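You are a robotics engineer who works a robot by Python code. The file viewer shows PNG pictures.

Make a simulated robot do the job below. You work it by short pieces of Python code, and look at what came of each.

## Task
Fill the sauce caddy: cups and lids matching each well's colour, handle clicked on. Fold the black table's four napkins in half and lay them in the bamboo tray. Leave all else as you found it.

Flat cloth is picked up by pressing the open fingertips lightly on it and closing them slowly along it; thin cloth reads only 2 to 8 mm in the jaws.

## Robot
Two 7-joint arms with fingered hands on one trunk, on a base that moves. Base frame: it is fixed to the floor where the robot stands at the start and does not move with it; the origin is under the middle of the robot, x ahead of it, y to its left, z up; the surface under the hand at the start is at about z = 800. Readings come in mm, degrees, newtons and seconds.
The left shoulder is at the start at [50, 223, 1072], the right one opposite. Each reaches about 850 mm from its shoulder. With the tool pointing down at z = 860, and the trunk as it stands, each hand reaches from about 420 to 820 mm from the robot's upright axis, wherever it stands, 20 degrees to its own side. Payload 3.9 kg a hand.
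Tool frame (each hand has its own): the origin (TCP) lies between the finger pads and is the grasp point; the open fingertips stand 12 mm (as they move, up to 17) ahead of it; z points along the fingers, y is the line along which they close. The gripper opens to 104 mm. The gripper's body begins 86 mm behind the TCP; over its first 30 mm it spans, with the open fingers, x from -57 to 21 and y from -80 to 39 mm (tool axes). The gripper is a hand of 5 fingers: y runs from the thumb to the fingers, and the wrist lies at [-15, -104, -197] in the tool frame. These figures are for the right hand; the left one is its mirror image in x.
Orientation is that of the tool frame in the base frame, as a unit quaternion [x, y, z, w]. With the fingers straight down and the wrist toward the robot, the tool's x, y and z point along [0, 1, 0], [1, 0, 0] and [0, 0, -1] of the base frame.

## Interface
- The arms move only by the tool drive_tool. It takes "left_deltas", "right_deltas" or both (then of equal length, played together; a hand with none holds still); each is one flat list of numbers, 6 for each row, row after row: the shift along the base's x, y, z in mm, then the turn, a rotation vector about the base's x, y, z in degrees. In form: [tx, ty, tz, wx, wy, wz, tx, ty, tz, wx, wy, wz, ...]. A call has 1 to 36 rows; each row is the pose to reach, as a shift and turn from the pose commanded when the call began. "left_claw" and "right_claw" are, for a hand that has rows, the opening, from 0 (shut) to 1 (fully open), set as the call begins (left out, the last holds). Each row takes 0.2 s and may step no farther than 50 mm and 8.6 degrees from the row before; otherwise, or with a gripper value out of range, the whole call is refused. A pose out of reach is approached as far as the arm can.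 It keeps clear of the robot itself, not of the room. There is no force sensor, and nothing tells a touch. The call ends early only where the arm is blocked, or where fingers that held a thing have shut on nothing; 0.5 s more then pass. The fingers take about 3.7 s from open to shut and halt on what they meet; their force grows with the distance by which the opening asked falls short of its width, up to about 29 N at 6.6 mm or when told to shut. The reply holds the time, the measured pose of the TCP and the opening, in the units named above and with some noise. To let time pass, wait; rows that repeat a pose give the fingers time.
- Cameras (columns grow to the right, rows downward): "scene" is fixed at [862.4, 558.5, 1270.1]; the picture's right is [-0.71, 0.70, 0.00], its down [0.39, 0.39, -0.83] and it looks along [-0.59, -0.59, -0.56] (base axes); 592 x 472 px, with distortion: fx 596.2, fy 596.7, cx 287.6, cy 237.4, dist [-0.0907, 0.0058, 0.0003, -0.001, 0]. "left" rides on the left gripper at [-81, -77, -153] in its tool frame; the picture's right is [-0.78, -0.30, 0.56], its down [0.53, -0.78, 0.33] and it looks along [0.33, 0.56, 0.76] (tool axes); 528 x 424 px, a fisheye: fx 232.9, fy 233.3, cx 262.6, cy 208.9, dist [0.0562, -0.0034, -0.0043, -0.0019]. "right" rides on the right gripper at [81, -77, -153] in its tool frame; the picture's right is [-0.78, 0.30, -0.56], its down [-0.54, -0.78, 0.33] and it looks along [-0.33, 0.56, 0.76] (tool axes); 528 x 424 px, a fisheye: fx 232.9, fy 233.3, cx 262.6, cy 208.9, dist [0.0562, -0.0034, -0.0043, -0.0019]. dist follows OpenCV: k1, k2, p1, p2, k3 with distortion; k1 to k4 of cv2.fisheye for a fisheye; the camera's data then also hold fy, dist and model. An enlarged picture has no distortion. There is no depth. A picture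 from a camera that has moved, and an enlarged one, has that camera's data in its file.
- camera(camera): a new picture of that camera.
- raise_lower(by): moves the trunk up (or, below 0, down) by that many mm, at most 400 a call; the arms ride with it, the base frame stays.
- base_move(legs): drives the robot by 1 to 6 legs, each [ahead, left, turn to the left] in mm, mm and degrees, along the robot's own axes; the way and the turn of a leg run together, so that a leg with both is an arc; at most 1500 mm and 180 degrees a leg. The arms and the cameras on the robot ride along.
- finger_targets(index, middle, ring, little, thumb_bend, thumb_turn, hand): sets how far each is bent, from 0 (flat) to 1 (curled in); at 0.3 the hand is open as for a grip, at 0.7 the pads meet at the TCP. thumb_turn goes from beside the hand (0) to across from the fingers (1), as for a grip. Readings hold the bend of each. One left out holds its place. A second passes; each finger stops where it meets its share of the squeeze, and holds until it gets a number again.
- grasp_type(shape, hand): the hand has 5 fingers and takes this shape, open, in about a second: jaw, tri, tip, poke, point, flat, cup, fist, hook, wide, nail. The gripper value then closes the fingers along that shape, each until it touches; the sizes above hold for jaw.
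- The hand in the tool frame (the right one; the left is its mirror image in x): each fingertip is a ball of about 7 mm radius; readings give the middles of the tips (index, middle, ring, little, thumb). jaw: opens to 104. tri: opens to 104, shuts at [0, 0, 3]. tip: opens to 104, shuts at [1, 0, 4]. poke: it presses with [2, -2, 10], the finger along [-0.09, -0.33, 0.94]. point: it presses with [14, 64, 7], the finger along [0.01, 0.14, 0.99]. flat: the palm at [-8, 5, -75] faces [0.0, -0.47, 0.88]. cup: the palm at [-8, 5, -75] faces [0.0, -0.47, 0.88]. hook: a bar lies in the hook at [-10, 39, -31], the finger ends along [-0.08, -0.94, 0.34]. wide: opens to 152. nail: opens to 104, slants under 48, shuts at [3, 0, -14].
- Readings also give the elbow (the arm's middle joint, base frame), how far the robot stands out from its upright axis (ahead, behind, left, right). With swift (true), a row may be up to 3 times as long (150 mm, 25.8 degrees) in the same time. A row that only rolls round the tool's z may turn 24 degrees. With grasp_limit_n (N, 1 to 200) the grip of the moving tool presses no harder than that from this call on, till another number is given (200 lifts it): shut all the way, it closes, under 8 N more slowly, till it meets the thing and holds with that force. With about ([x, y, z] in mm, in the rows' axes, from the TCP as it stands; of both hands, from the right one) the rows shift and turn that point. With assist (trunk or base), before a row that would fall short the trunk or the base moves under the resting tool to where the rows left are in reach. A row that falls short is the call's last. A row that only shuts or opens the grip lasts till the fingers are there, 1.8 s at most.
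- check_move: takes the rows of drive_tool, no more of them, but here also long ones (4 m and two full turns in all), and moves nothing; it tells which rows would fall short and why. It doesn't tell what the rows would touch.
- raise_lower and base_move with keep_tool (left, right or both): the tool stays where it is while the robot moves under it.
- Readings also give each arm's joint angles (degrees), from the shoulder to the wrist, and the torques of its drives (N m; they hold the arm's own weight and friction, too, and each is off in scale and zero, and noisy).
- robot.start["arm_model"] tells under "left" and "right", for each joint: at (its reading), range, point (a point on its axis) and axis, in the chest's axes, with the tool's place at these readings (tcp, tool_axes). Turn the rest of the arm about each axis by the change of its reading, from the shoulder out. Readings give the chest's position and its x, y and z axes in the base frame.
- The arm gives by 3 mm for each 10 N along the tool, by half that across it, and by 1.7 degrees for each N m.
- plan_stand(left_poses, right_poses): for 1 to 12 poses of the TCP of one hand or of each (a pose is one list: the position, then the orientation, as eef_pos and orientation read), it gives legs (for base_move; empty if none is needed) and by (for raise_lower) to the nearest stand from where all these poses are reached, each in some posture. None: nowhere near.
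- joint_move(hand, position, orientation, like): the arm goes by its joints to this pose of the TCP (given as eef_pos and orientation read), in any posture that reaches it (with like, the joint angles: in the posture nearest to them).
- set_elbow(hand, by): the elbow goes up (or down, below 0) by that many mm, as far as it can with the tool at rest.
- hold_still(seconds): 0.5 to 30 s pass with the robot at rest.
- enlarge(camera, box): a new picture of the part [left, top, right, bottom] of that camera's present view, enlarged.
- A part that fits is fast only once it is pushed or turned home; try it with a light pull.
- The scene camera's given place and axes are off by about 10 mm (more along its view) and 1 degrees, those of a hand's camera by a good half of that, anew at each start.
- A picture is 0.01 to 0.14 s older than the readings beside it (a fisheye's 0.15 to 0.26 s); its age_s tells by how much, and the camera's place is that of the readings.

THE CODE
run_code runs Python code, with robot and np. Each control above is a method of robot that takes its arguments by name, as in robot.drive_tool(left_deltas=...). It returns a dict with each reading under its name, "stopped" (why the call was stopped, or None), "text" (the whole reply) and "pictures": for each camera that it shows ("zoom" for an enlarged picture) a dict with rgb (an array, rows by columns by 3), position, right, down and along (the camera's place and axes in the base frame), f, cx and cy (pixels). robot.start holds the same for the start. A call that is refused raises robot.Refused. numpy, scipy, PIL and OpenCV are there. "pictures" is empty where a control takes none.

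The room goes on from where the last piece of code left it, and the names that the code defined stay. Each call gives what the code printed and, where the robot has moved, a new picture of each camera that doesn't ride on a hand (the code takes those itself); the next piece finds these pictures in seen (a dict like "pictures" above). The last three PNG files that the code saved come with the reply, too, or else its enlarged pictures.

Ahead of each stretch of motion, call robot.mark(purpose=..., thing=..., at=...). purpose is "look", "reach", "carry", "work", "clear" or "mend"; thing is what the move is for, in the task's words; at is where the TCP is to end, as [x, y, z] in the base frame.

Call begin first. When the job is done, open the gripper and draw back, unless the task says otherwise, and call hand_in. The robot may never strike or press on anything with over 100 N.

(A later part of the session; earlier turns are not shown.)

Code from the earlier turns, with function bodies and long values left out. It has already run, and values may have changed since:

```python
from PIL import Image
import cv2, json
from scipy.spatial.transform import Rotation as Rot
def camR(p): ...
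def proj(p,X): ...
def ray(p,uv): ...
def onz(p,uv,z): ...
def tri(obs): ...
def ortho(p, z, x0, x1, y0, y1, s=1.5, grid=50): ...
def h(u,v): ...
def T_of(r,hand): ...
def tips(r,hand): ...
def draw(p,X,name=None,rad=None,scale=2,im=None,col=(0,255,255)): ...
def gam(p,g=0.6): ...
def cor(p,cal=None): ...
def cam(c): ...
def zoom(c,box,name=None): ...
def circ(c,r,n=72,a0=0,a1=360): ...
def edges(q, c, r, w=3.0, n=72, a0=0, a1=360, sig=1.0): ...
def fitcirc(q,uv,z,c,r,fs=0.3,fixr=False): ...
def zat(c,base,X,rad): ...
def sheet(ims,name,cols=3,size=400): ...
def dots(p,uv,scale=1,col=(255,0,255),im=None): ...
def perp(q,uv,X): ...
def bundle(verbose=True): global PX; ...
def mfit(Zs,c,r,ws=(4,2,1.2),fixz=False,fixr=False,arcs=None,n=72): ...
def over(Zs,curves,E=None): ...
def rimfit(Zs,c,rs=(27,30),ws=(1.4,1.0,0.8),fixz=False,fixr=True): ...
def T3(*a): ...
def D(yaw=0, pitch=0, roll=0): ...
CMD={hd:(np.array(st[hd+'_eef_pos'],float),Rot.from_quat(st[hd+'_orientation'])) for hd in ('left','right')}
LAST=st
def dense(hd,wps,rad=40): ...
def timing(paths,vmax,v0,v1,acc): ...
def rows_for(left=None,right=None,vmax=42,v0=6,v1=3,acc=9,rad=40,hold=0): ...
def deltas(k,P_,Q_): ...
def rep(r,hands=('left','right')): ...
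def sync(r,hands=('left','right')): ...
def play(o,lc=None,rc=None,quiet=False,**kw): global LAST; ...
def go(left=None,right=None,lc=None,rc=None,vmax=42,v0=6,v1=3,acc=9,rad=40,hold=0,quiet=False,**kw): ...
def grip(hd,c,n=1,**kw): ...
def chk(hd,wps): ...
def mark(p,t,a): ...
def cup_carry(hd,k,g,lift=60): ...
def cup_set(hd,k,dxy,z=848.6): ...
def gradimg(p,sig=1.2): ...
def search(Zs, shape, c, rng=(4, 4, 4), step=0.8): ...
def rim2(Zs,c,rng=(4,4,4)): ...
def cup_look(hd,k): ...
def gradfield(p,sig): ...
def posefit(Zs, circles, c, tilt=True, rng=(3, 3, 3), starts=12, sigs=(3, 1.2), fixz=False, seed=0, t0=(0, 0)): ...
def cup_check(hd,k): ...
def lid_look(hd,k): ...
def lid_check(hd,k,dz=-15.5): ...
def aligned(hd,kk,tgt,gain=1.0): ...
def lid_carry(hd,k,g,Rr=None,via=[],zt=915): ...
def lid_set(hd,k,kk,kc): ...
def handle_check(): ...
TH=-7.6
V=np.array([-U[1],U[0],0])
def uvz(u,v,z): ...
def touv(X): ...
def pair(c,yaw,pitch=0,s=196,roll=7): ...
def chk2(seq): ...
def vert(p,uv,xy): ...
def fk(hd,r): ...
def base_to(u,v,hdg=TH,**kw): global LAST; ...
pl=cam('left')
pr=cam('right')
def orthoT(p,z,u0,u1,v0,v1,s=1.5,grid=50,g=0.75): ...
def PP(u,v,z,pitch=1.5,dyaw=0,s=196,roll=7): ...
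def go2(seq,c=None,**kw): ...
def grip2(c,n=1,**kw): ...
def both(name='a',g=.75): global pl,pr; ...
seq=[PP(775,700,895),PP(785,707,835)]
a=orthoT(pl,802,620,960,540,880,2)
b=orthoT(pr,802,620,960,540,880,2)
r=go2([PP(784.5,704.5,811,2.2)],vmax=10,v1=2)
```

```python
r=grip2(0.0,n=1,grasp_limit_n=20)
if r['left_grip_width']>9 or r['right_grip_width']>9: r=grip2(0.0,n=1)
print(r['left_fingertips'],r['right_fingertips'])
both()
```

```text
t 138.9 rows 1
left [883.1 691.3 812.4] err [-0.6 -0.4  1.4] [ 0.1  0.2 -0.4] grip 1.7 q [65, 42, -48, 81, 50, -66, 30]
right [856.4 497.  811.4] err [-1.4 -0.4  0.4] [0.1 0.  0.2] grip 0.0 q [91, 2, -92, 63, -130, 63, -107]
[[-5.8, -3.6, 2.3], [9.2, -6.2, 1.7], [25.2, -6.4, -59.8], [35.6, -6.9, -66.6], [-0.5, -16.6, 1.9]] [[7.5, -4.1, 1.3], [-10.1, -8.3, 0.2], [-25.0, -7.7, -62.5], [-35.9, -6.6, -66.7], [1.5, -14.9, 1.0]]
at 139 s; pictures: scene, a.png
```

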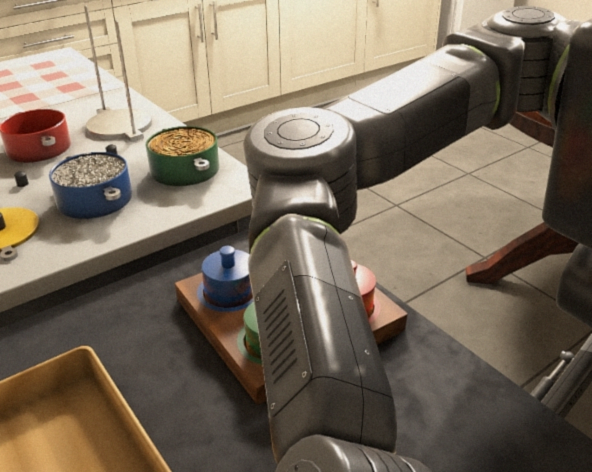

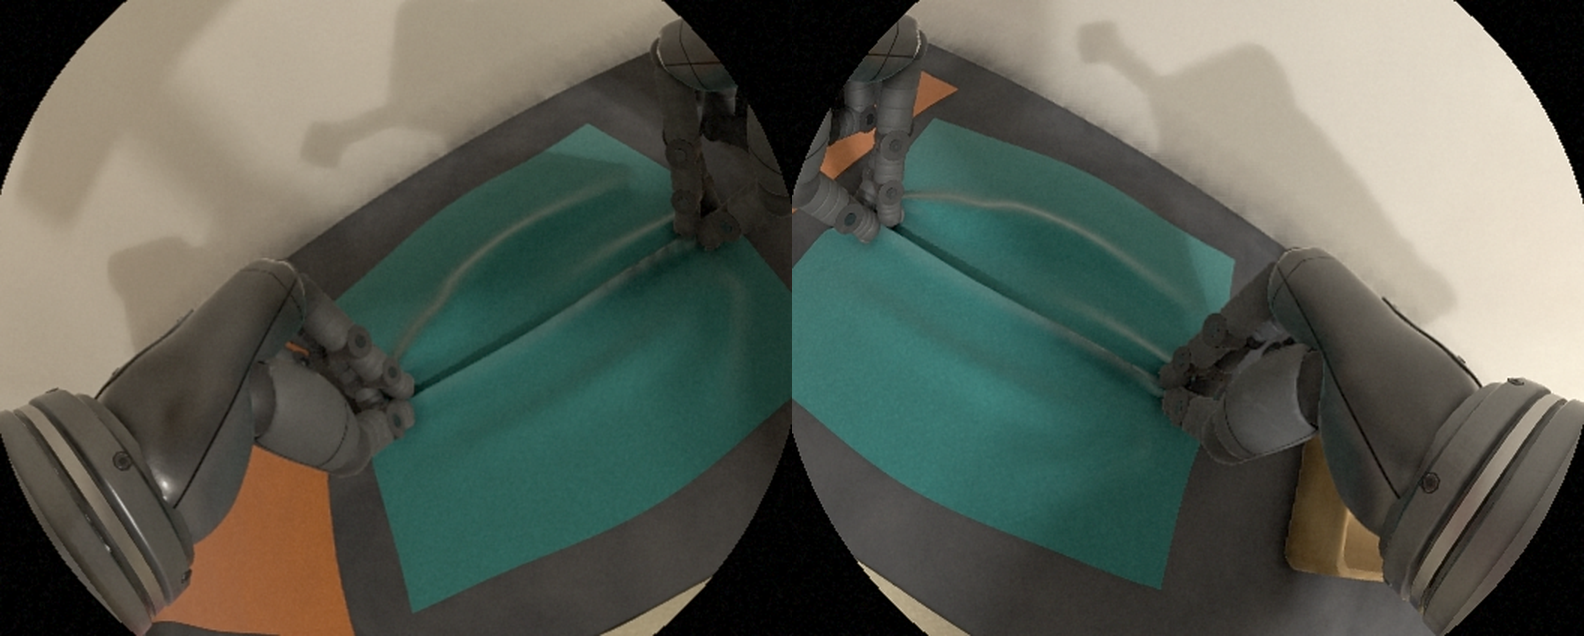

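```python
a=orthoT(pl,802,620,960,540,880,2); b=orthoT(pr,802,620,960,540,880,2)
sheet([a,b],'b',2,680)
cl,cr=CMD['left'][0],CMD['right'][0]
ims=[Image.fromarray(gam(zat(c,p,X+[0,0,5],55),.6)['rgb']) for c,p,X in (('left',pl,cl),('left',pl,cr),('right',pr,cl),('right',pr,cr))]
sheet(ims,'a',2,528)
```

```text
at 139 s; pictures: b.png, a.png
```

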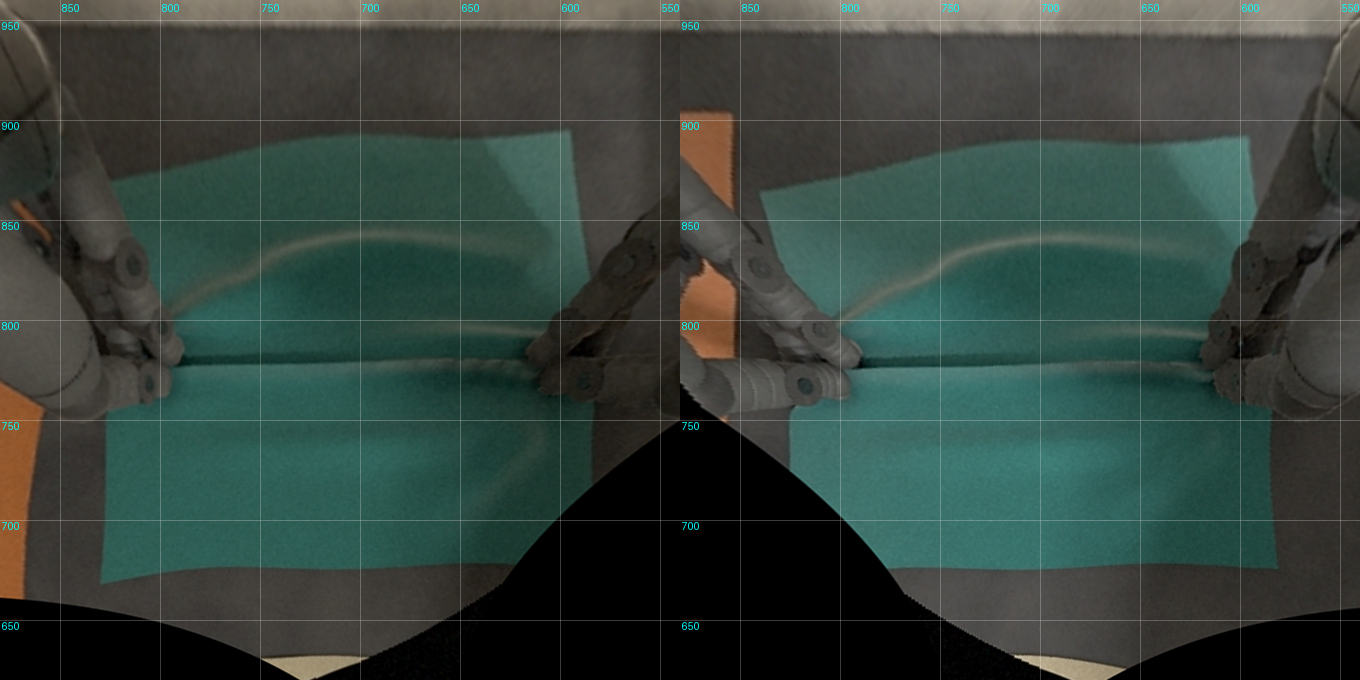

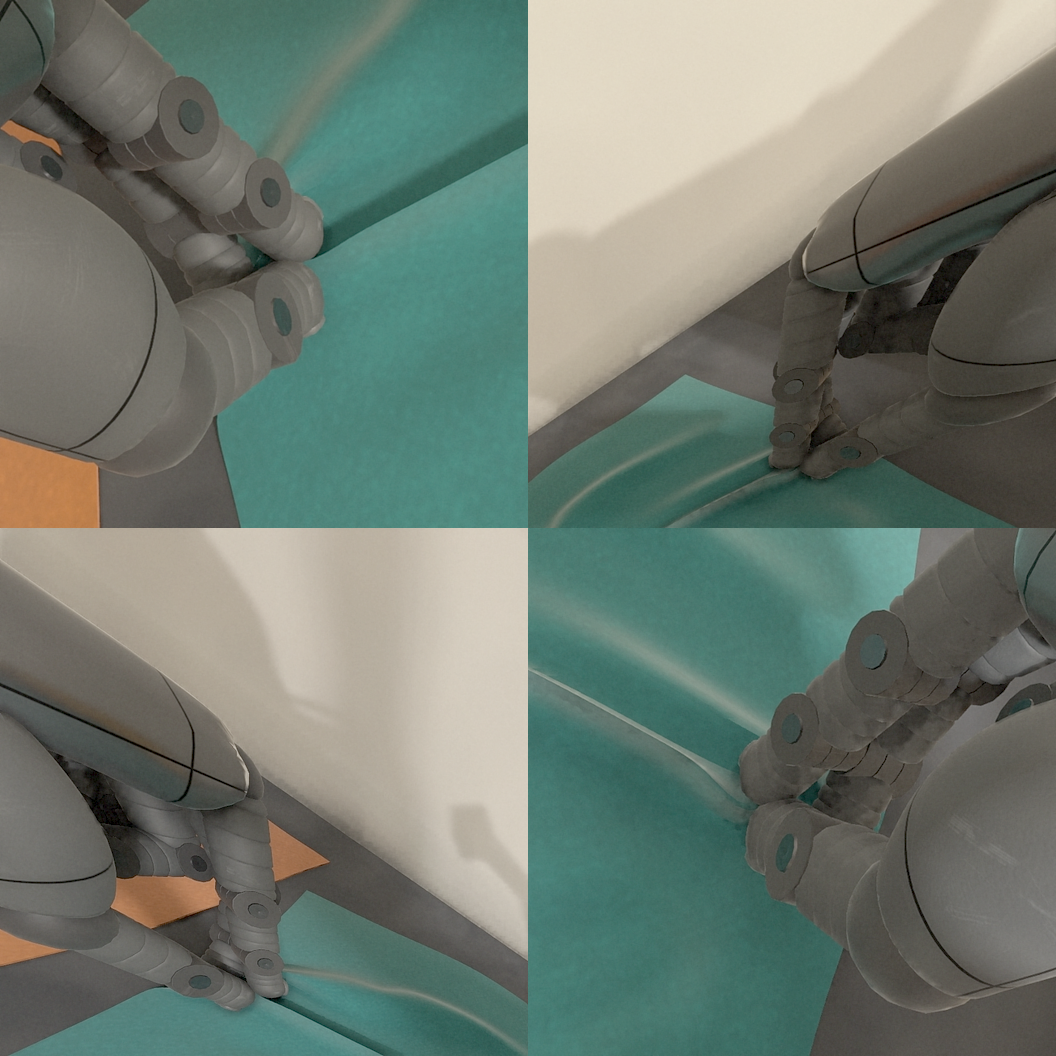

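```python
mark('work','teal napkin',uvz(784.5,802,950))
r=go2([PP(784.5,704.5,850,2.2)],vmax=12,v0=4,v1=4)
print(r['left_fingertips'],r['right_fingertips'])
both()
a=orthoT(pl,802,620,960,540,880,2); b=orthoT(pr,802,620,960,540,880,2)
sheet([a,b],'b',2,680)
```

```text
t 140.8 rows 4
left [883.2 691.2 850.5] err [-0.5 -0.5  0.5] [ 0.1  0.3 -0.4] grip 0.3 q [69, 42, -47, 82, 52, -70, 30]
right [856.7 497.4 849.5] err [-1.1 -0.  -0.5] [ 0.1  0.1 -0. ] grip 0.0 q [95, 3, -90, 64, -127, 66, -108]
[[-8.4, -2.0, 3.1], [11.0, -6.0, 1.3], [25.0, -4.5, -64.8], [36.6, -5.9, -70.1], [-3.5, -15.1, 2.5]] [[9.3, -3.9, 1.5], [-10.1, -8.3, 0.2], [-24.7, -3.8, -65.4], [-37.5, -5.5, -69.7], [0.8, -14.0, 1.3]]
at 141 s; pictures: scene, a.png, b.png
```

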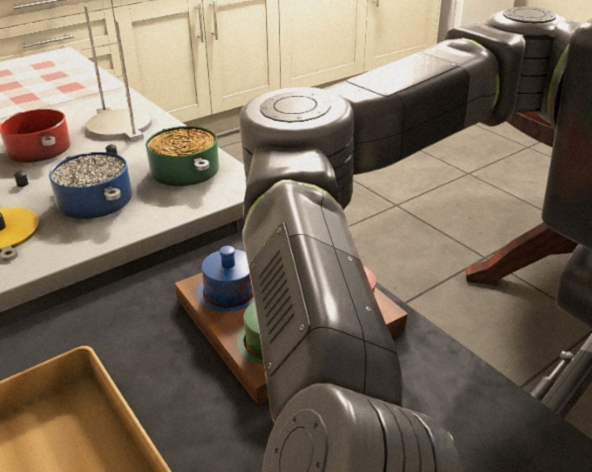

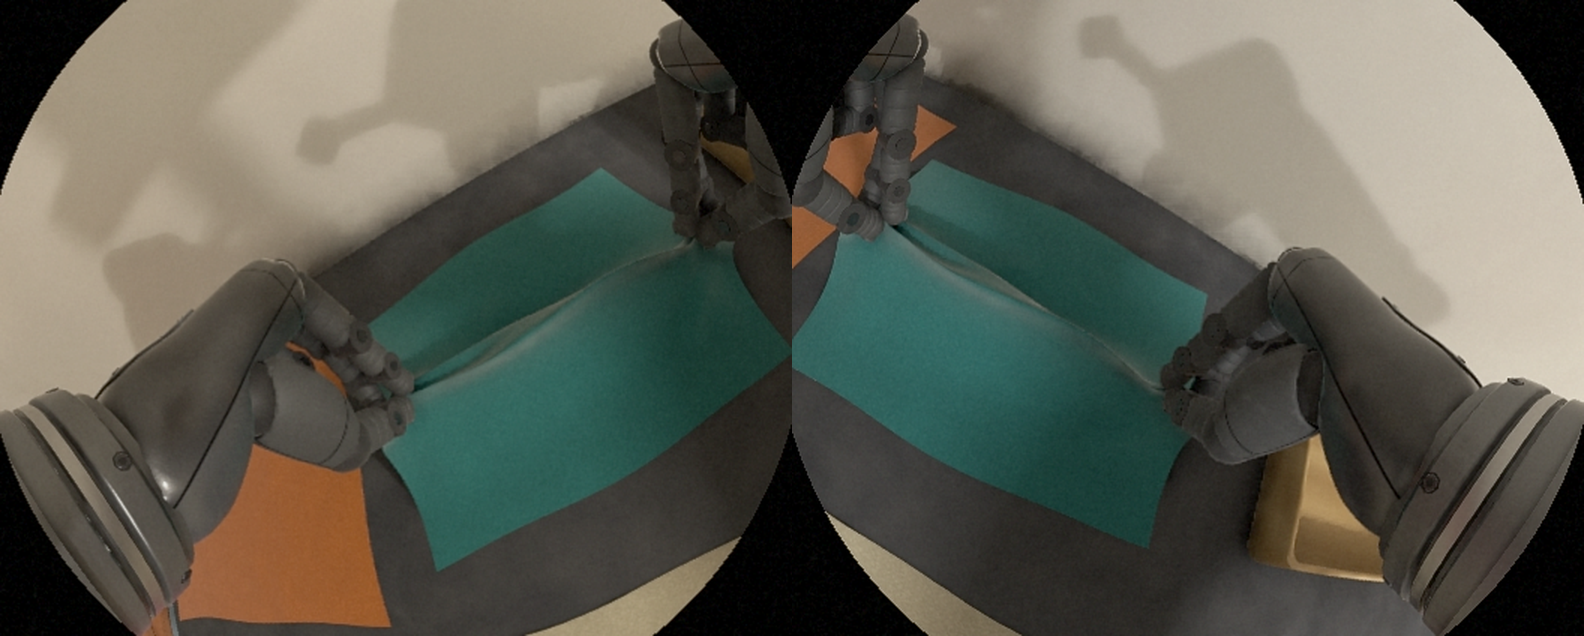

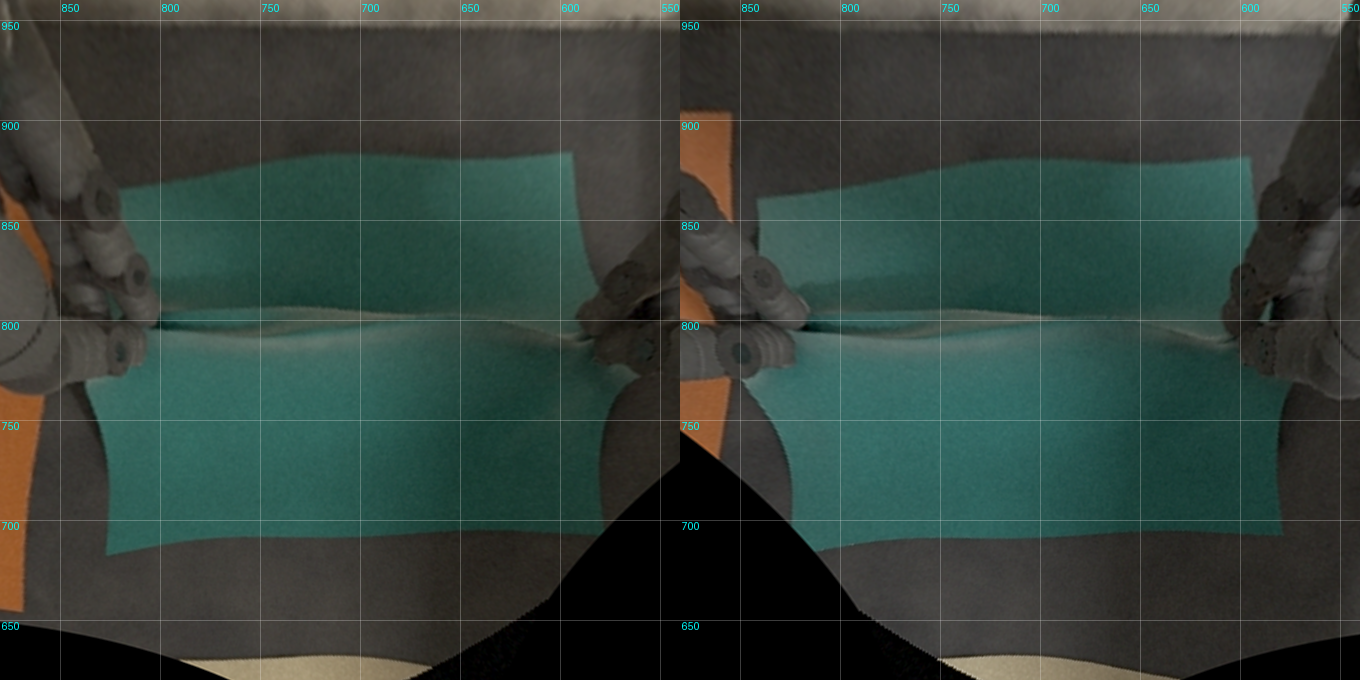

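```python
mark('carry','teal napkin',uvz(865,447,975))
r=go2([PP(784.5,704.5,985,4),PP(850,349,985,10)],vmax=28,v0=8,v1=4,acc=5,rad=50)
print(r['left_fingertips'],r['right_fingertips'],r['left_elbow'],r['right_elbow'])
both()
```

```text
t 146.3 rows 21
left [901.5 331.  984.8] err [-0.2  0.3 -0.2] [ 0.   0.2 -0.4] grip 0.3 q [99, -7, -68, 44, 43, -69, 51]
right [875.  136.3 984.5] err [-0.7 -0.1 -0.5] [ 0.1 -0.2 -0.4] grip 0.0 q [101, 42, -78, 69, -110, 59, -148]
[[-8.4, -2.0, 3.1], [11.0, -6.0, 1.3], [25.0, -4.5, -64.8], [36.6, -5.9, -70.1], [-3.5, -15.1, 2.5]] [[9.3, -3.9, 1.5], [-10.1, -8.3, 0.2], [-24.7, -3.8, -65.4], [-37.5, -5.5, -69.7], [0.8, -14.0, 1.3]] [589.0, 622.1, 1083.0] [446.0, 40.0, 1090.0]
at 146 s; pictures: scene, a.png
```

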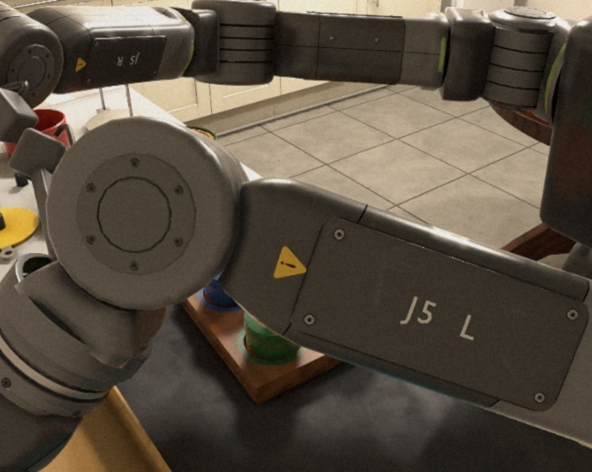

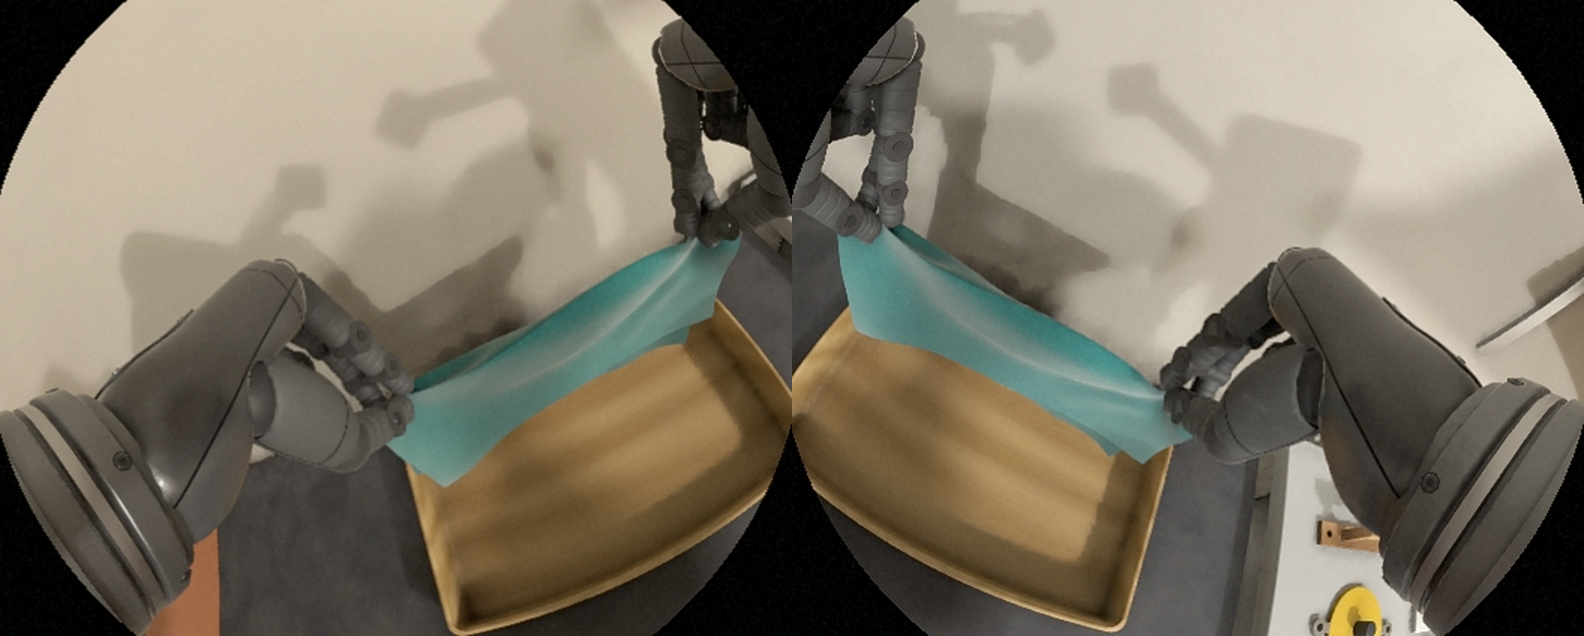

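```python
def view(p,target,fov=70,n=700,up=None,srcs=None):
    # virtual pinhole at the camera's place, looking at target; filled from the base picture and zooms
    q=cor(p); o=q['position']; al=np.array(target,float)-o; al/=np.linalg.norm(al)
    rt=-V-al*(-V@al); rt/=np.linalg.norm(rt); dn=np.cross(al,rt)
    f=n/2/np.tan(np.radians(fov/2)); vp=dict(position=o,right=rt,down=dn,along=al,f=f,cx=n/2,cy=n/2)
    uu,vv=np.meshgrid(np.arange(n),np.arange(n)); X=o+ray(vp,np.stack([uu.ravel(),vv.ravel()],1))*100
    img=None
    for s in [p]+(srcs or []):
        m=proj(cor(s),X).reshape(n,n,2).astype(np.float32); im=cv2.remap(gam(s,.7)['rgb'],m[...,0],m[...,1],cv2.INTER_CUBIC)
        if img is None: img=im
        else:
            ok=(m[...,0]>1)&(m[...,1]>1)&(m[...,0]<s['rgb'].shape[1]-2)&(m[...,1]<s['rgb'].shape[0]-2); img[ok]=im[ok]
    vp['rgb']=img; return vp
def stereo(target,fov=90,name='a',n=780):
    global VL,VR
    VL=view(pl,target,fov,n,srcs=[zoom('left',[240,180,400,340]),zoom('left',[360,130,510,280])])
    VR=view(pr,target,fov,n,srcs=[zoom('right',[128,180,288,340]),zoom('right',[18,130,168,280])])
    Image.fromarray(np.hstack([VL['rgb'],VR['rgb']])).save(name+'.png')
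def st2(a,b):
    X,e=tri([(VL,a),(VR,[b[0]-VL['rgb'].shape[1],b[1]])]); return np.r_[touv(X),X[2]].round(0),e
stereo(uvz(840,349,920),85)
```

```text
at 146 s; pictures: a.png
```

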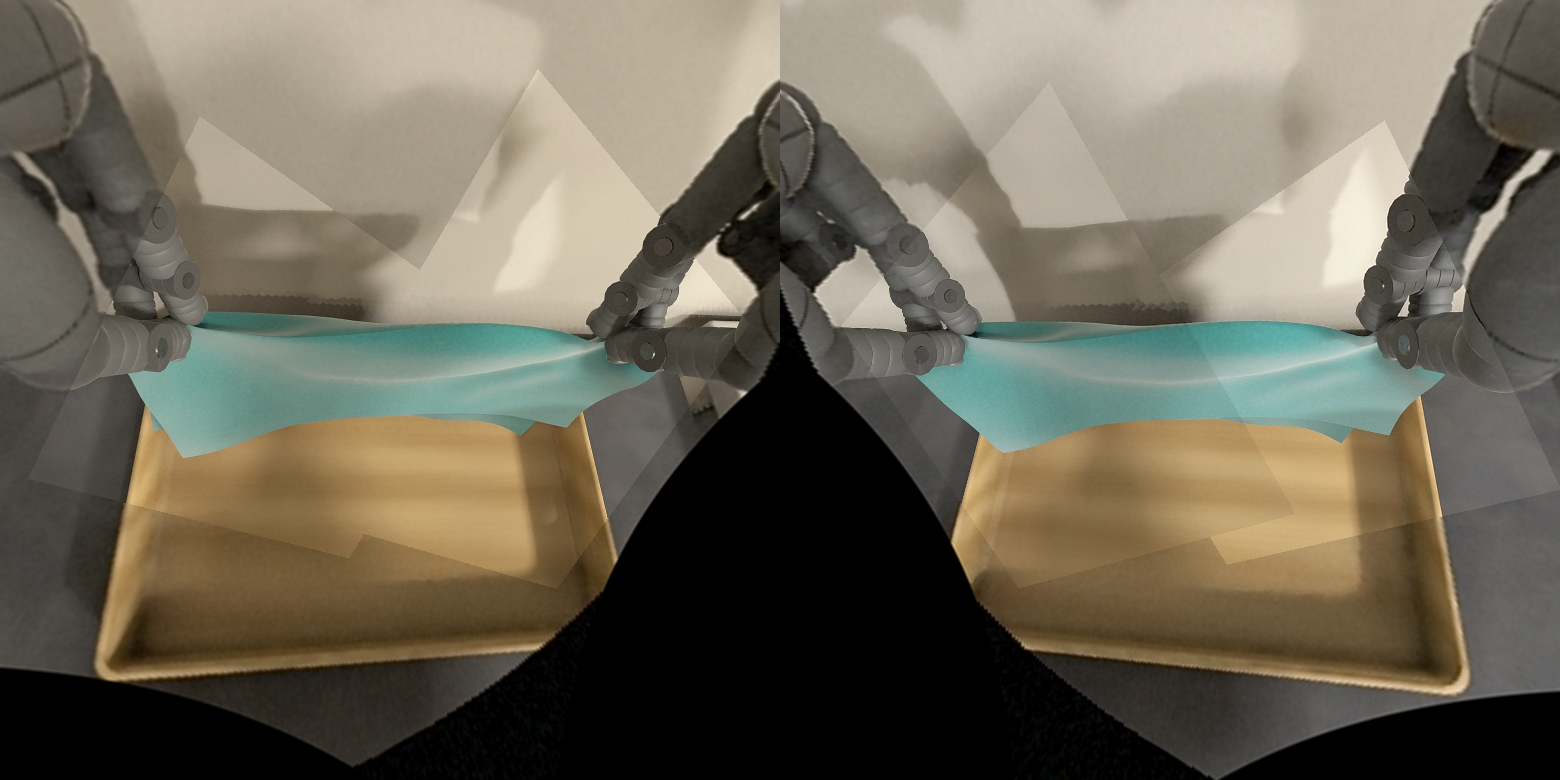

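```python
print('near left',st2((184,458),(1004,452)))
print('near right',st2((571,427),(1390,435)))
print('far right',st2((521,435),(1342,443)))
print('near mid',st2((380,416),(1200,420)))
print('far left on z',[np.r_[touv(onz(VL,(155,431),z)[0]),z].round() for z in (850,865,880)])
print('tray',touv(onz(VL,(97,680),845)).round(),touv(onz(VR,(1468-780,696),845)).round())
print(touv(VL['position']),VL['position'][2],touv(VR['position']))
```

```text
near left (array([817., 470., 867.]), [0.3, 0.3])
near right (array([828., 227., 886.]), [0.5, 0.5])
far right (array([834., 244., 849.]), [0.5, 0.5])
near mid (array([865., 342., 804.]), [0.7, 0.7])
far left on z [array([840., 496., 850.]), array([836., 490., 865.]), array([831., 484., 880.])]
tray [[702. 506.]] [[699. 194.]]
[748.77258664 379.54619963] 1134.5019731900272 [746.19406359 313.27920831]
at 146 s; pictures: none, as the robot has not moved
```

```python
def PQ(ul,ur,v,z,pitch=10,s=196,roll=7,zr=None):
    return (PP(ul,v,z,pitch,0,s,roll)[0],PP(ur,v,z if zr is None else zr,pitch,0,s,roll)[1])
mark('carry','teal napkin',uvz(858,443,838))
r=go2([PQ(752,756,345,985),PQ(750,753,345,958),PQ(753,760,345,941),PQ(757,770,345,928),PQ(775,772,345,903)],vmax=14,v0=5,v1=4,acc=2,rad=14)
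print(r['left_elbow'],r['right_elbow'])
both('b'); stereo(uvz(770,349,850),85)
```

```text
t 150.2 rows 17
left [826.2 337.2 902.7] err [-0.6  0.6 -0.3] [ 0.1  0.3 -0.4] grip 0.3 q [93, 4, -81, 74, 41, -74, 73]
right [796.4 142.4 902.8] err [-1.5 -0.3 -0.2] [ 0.1 -0.2  0.1] grip 0.0 q [92, 56, -80, 94, -120, 54, -133]
[601.0, 683.0, 1044.0] [381.1, -9.0, 1054.0]
at 150 s; pictures: scene, b.png, a.png
```

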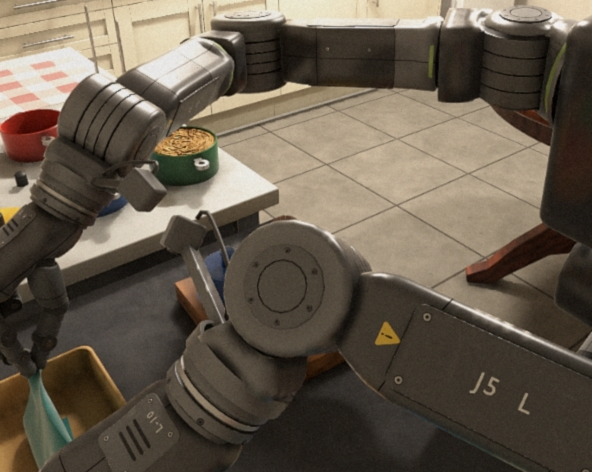

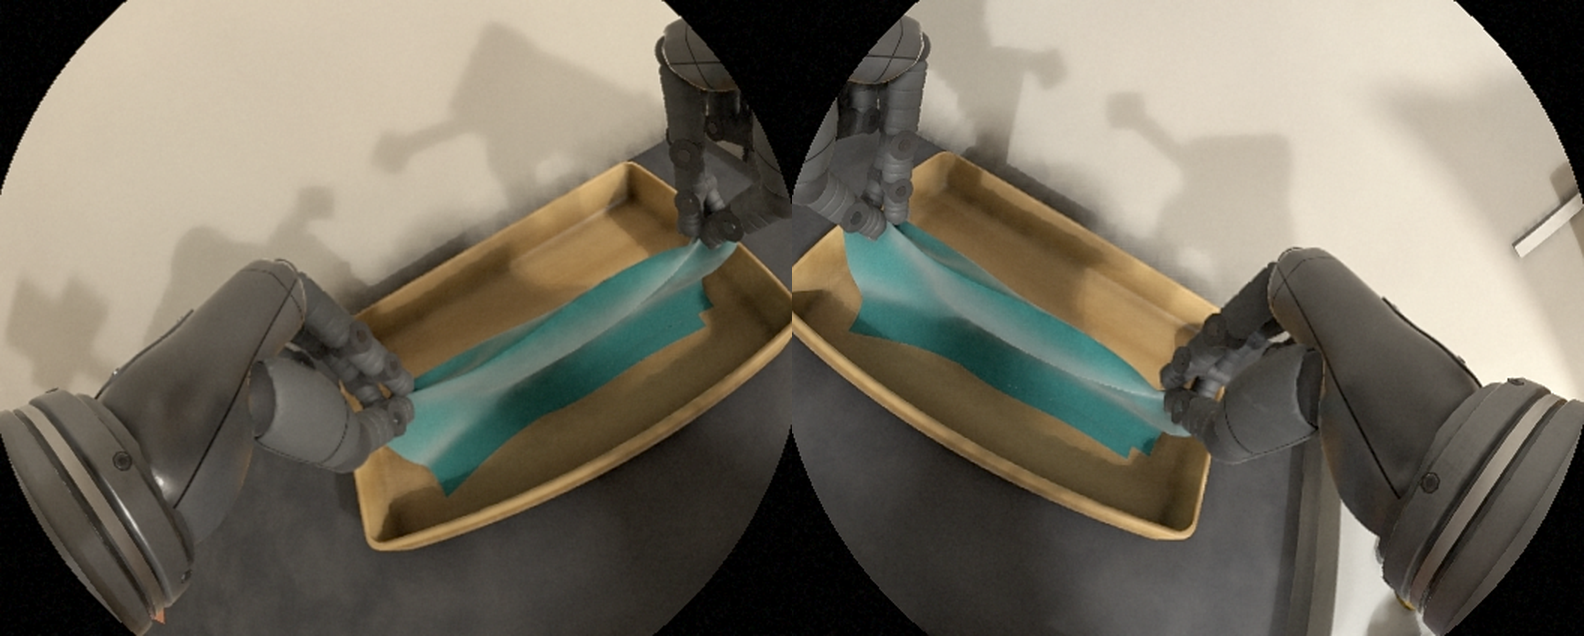

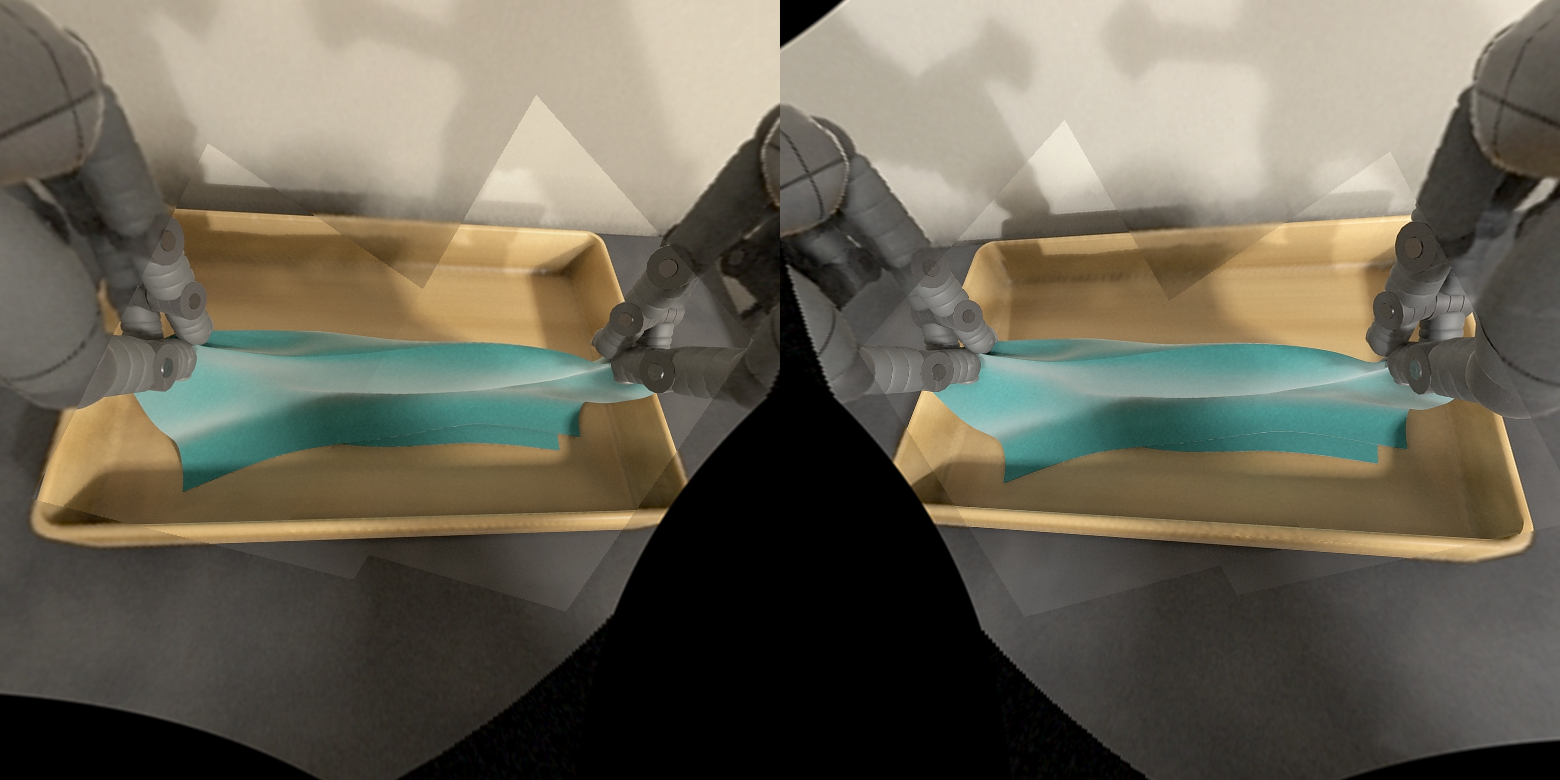

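```python
print('top left',st2((184,492),(1005,483)))
print('top right',st2((579,436),(1407,449)))
print('bot right',st2((558,450),(1378,463)))
a=orthoT(pl,807,680,920,170,530,2); b=orthoT(pr,807,680,920,170,530,2)
o=Image.new('RGB',(1440,480)); o.paste(a,(0,0)); o.paste(b,(720,0)); o.save('b.png')
z=zoom('scene',[0,330,150,472]); Image.fromarray(gam(z)['rgb']).save('a.png')
```

```text
top left (array([730., 464., 796.]), [0.8, 0.8])
top right (array([759., 218., 800.]), [1.1, 1.1])
bot right (array([750., 235., 800.]), [0.9, 0.9])
at 150 s; pictures: b.png, a.png
```

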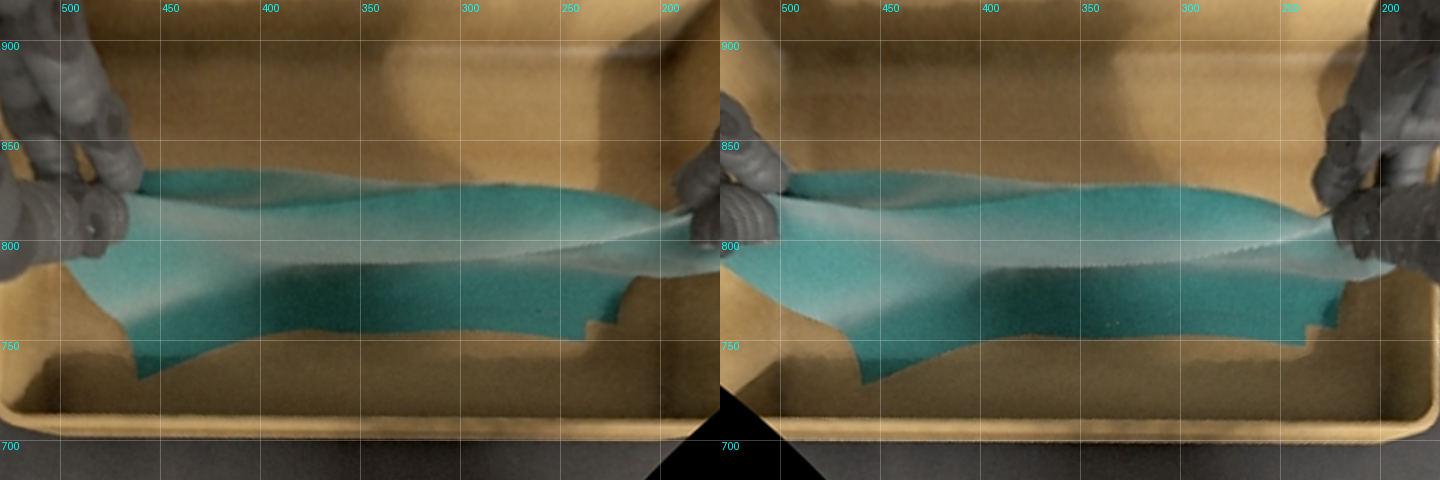

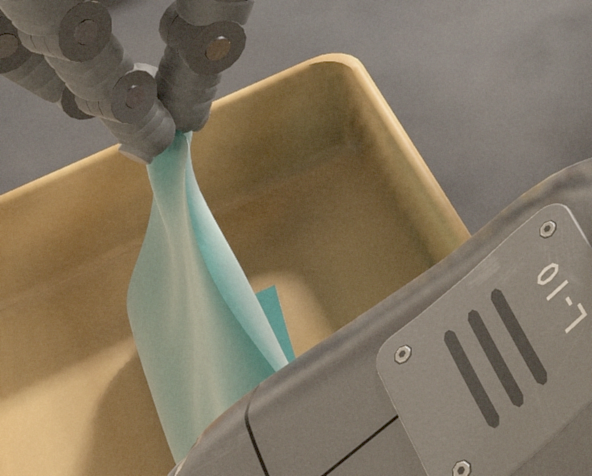

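```python
r=go2([PQ(812,802,345,868,14),PQ(856,846,345,836,18)],vmax=14,v0=5,v1=3,acc=2,rad=20)
print(r['left_elbow'],r['right_elbow'])
both('b'); stereo(uvz(810,349,815),90)
```

```text
t 153.1 rows 12
left [906.  326.2 835.7] err [-1.1  0.3 -0.3] [ 0.3 -0.1 -0.5] grip 0.3 q [87, -2, -85, 52, 30, -54, 73]
right [870.  132.1 836. ] err [-1.2 -0.8  0. ] [ 0.2 -0.1 -0.1] grip 0.0 q [84, 48, -81, 78, -132, 37, -132]
[590.0, 645.0, 1009.0] [417.0, 21.0, 1015.0]
at 153 s; pictures: scene, b.png, a.png
```

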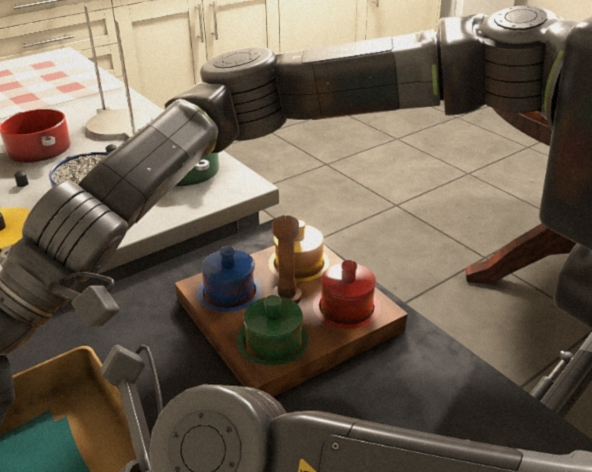

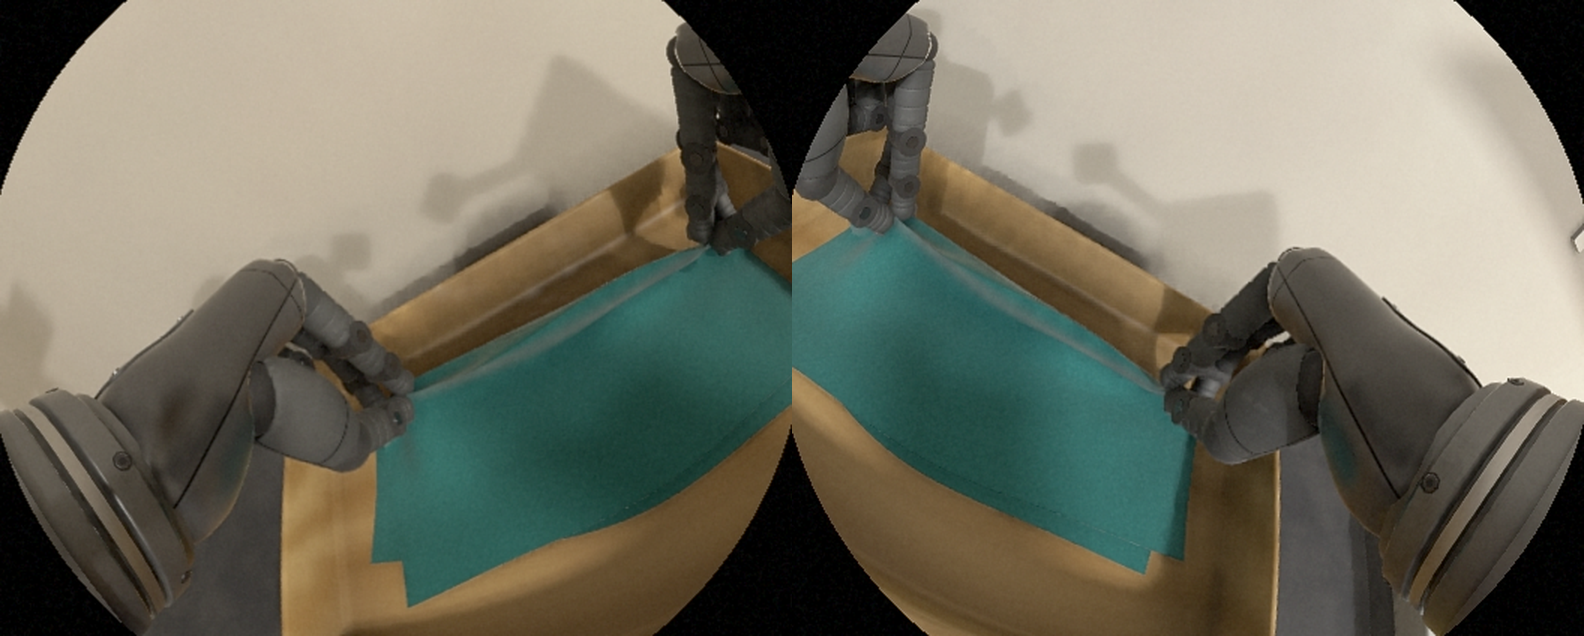

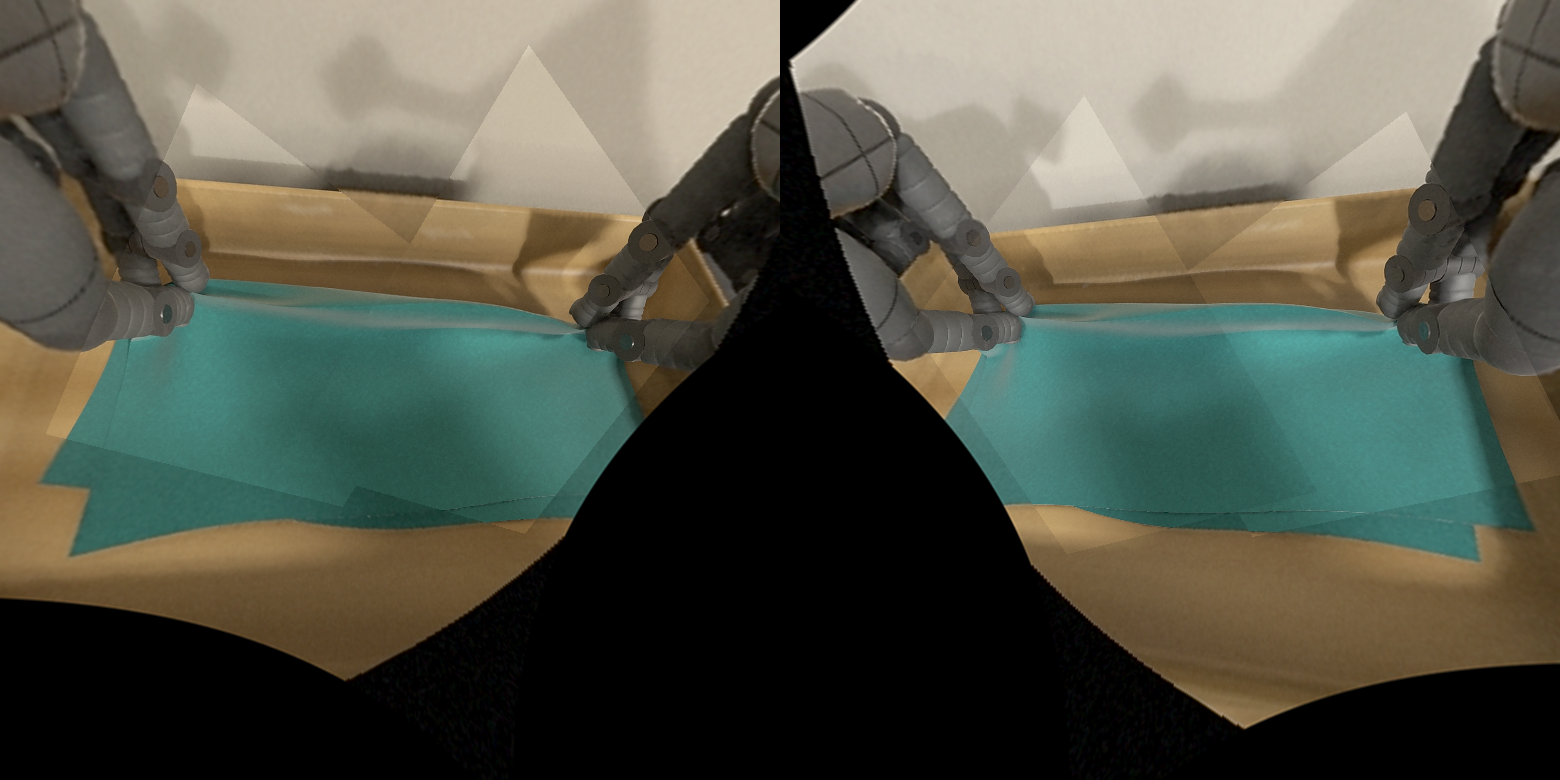

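```python
def trayview(z=807,name='b'):
    a=orthoT(pl,z,680,920,170,530,2); b=orthoT(pr,z,680,920,170,530,2)
    o=Image.new('RGB',(1440,480)); o.paste(a,(0,0)); o.paste(b,(720,0)); o.save(name+'.png')
trayview()
```

```text
at 153 s; pictures: b.png
```

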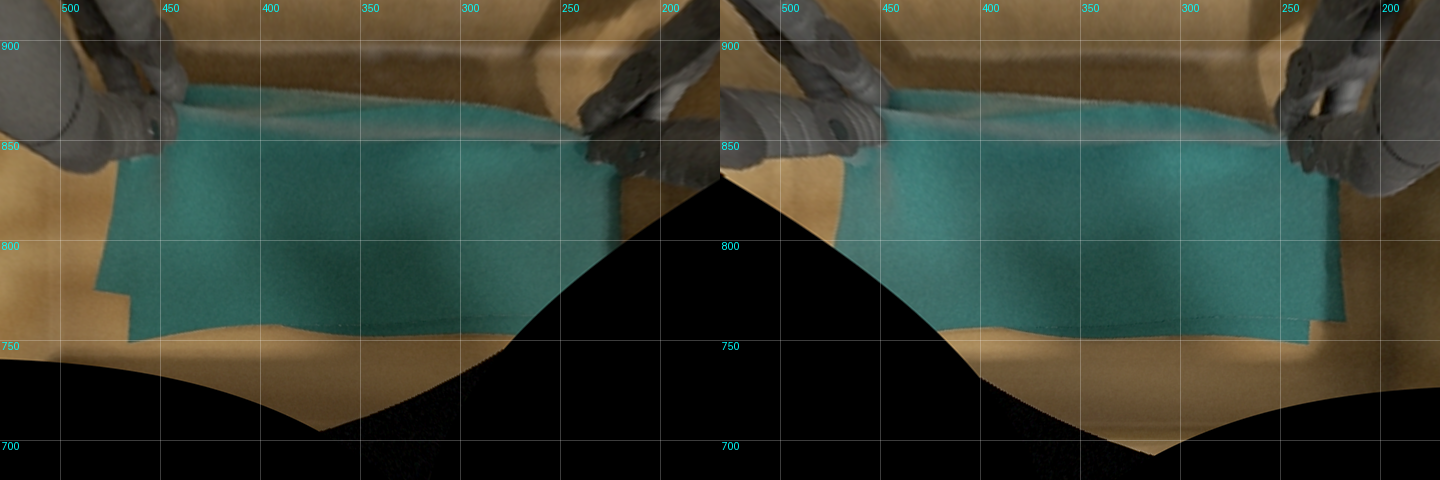

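```python
mark('clear','teal napkin',uvz(830,443,900))
r=grip2(0.24)
r=go2([PQ(854,846,345,865,16),PQ(830,830,347,915,10)],vmax=22,v0=5,v1=4,acc=5,rad=20)
both('c'); stereo(uvz(810,349,815),80); trayview()
```

```text
t 154.5 rows 1
left [906.2 326.6 835.7] err [-0.9  0.7 -0.3] [ 0.3 -0.1 -0.3] grip 23.8 q [87, -2, -85, 52, 30, -54, 73]
right [869.4 132.6 836. ] err [-1.8 -0.3  0. ] [ 0.1 -0.1 -0.1] grip 26.1 q [84, 48, -81, 78, -132, 37, -131]
t 156.4 rows 7
left [881.2 331.3 914.9] err [-0.4 -0.  -0.1] [ 0.2 -0.1 -0.3] grip 23.8 q [96, -1, -82, 56, 46, -65, 65]
right [854.3 136.7 915.2] err [-1.3 -0.3  0.2] [-0.   0.1 -0.2] grip 26.1 q [96, 47, -82, 78, -114, 52, -141]
at 156 s; pictures: scene, c.png, a.png, b.png
```

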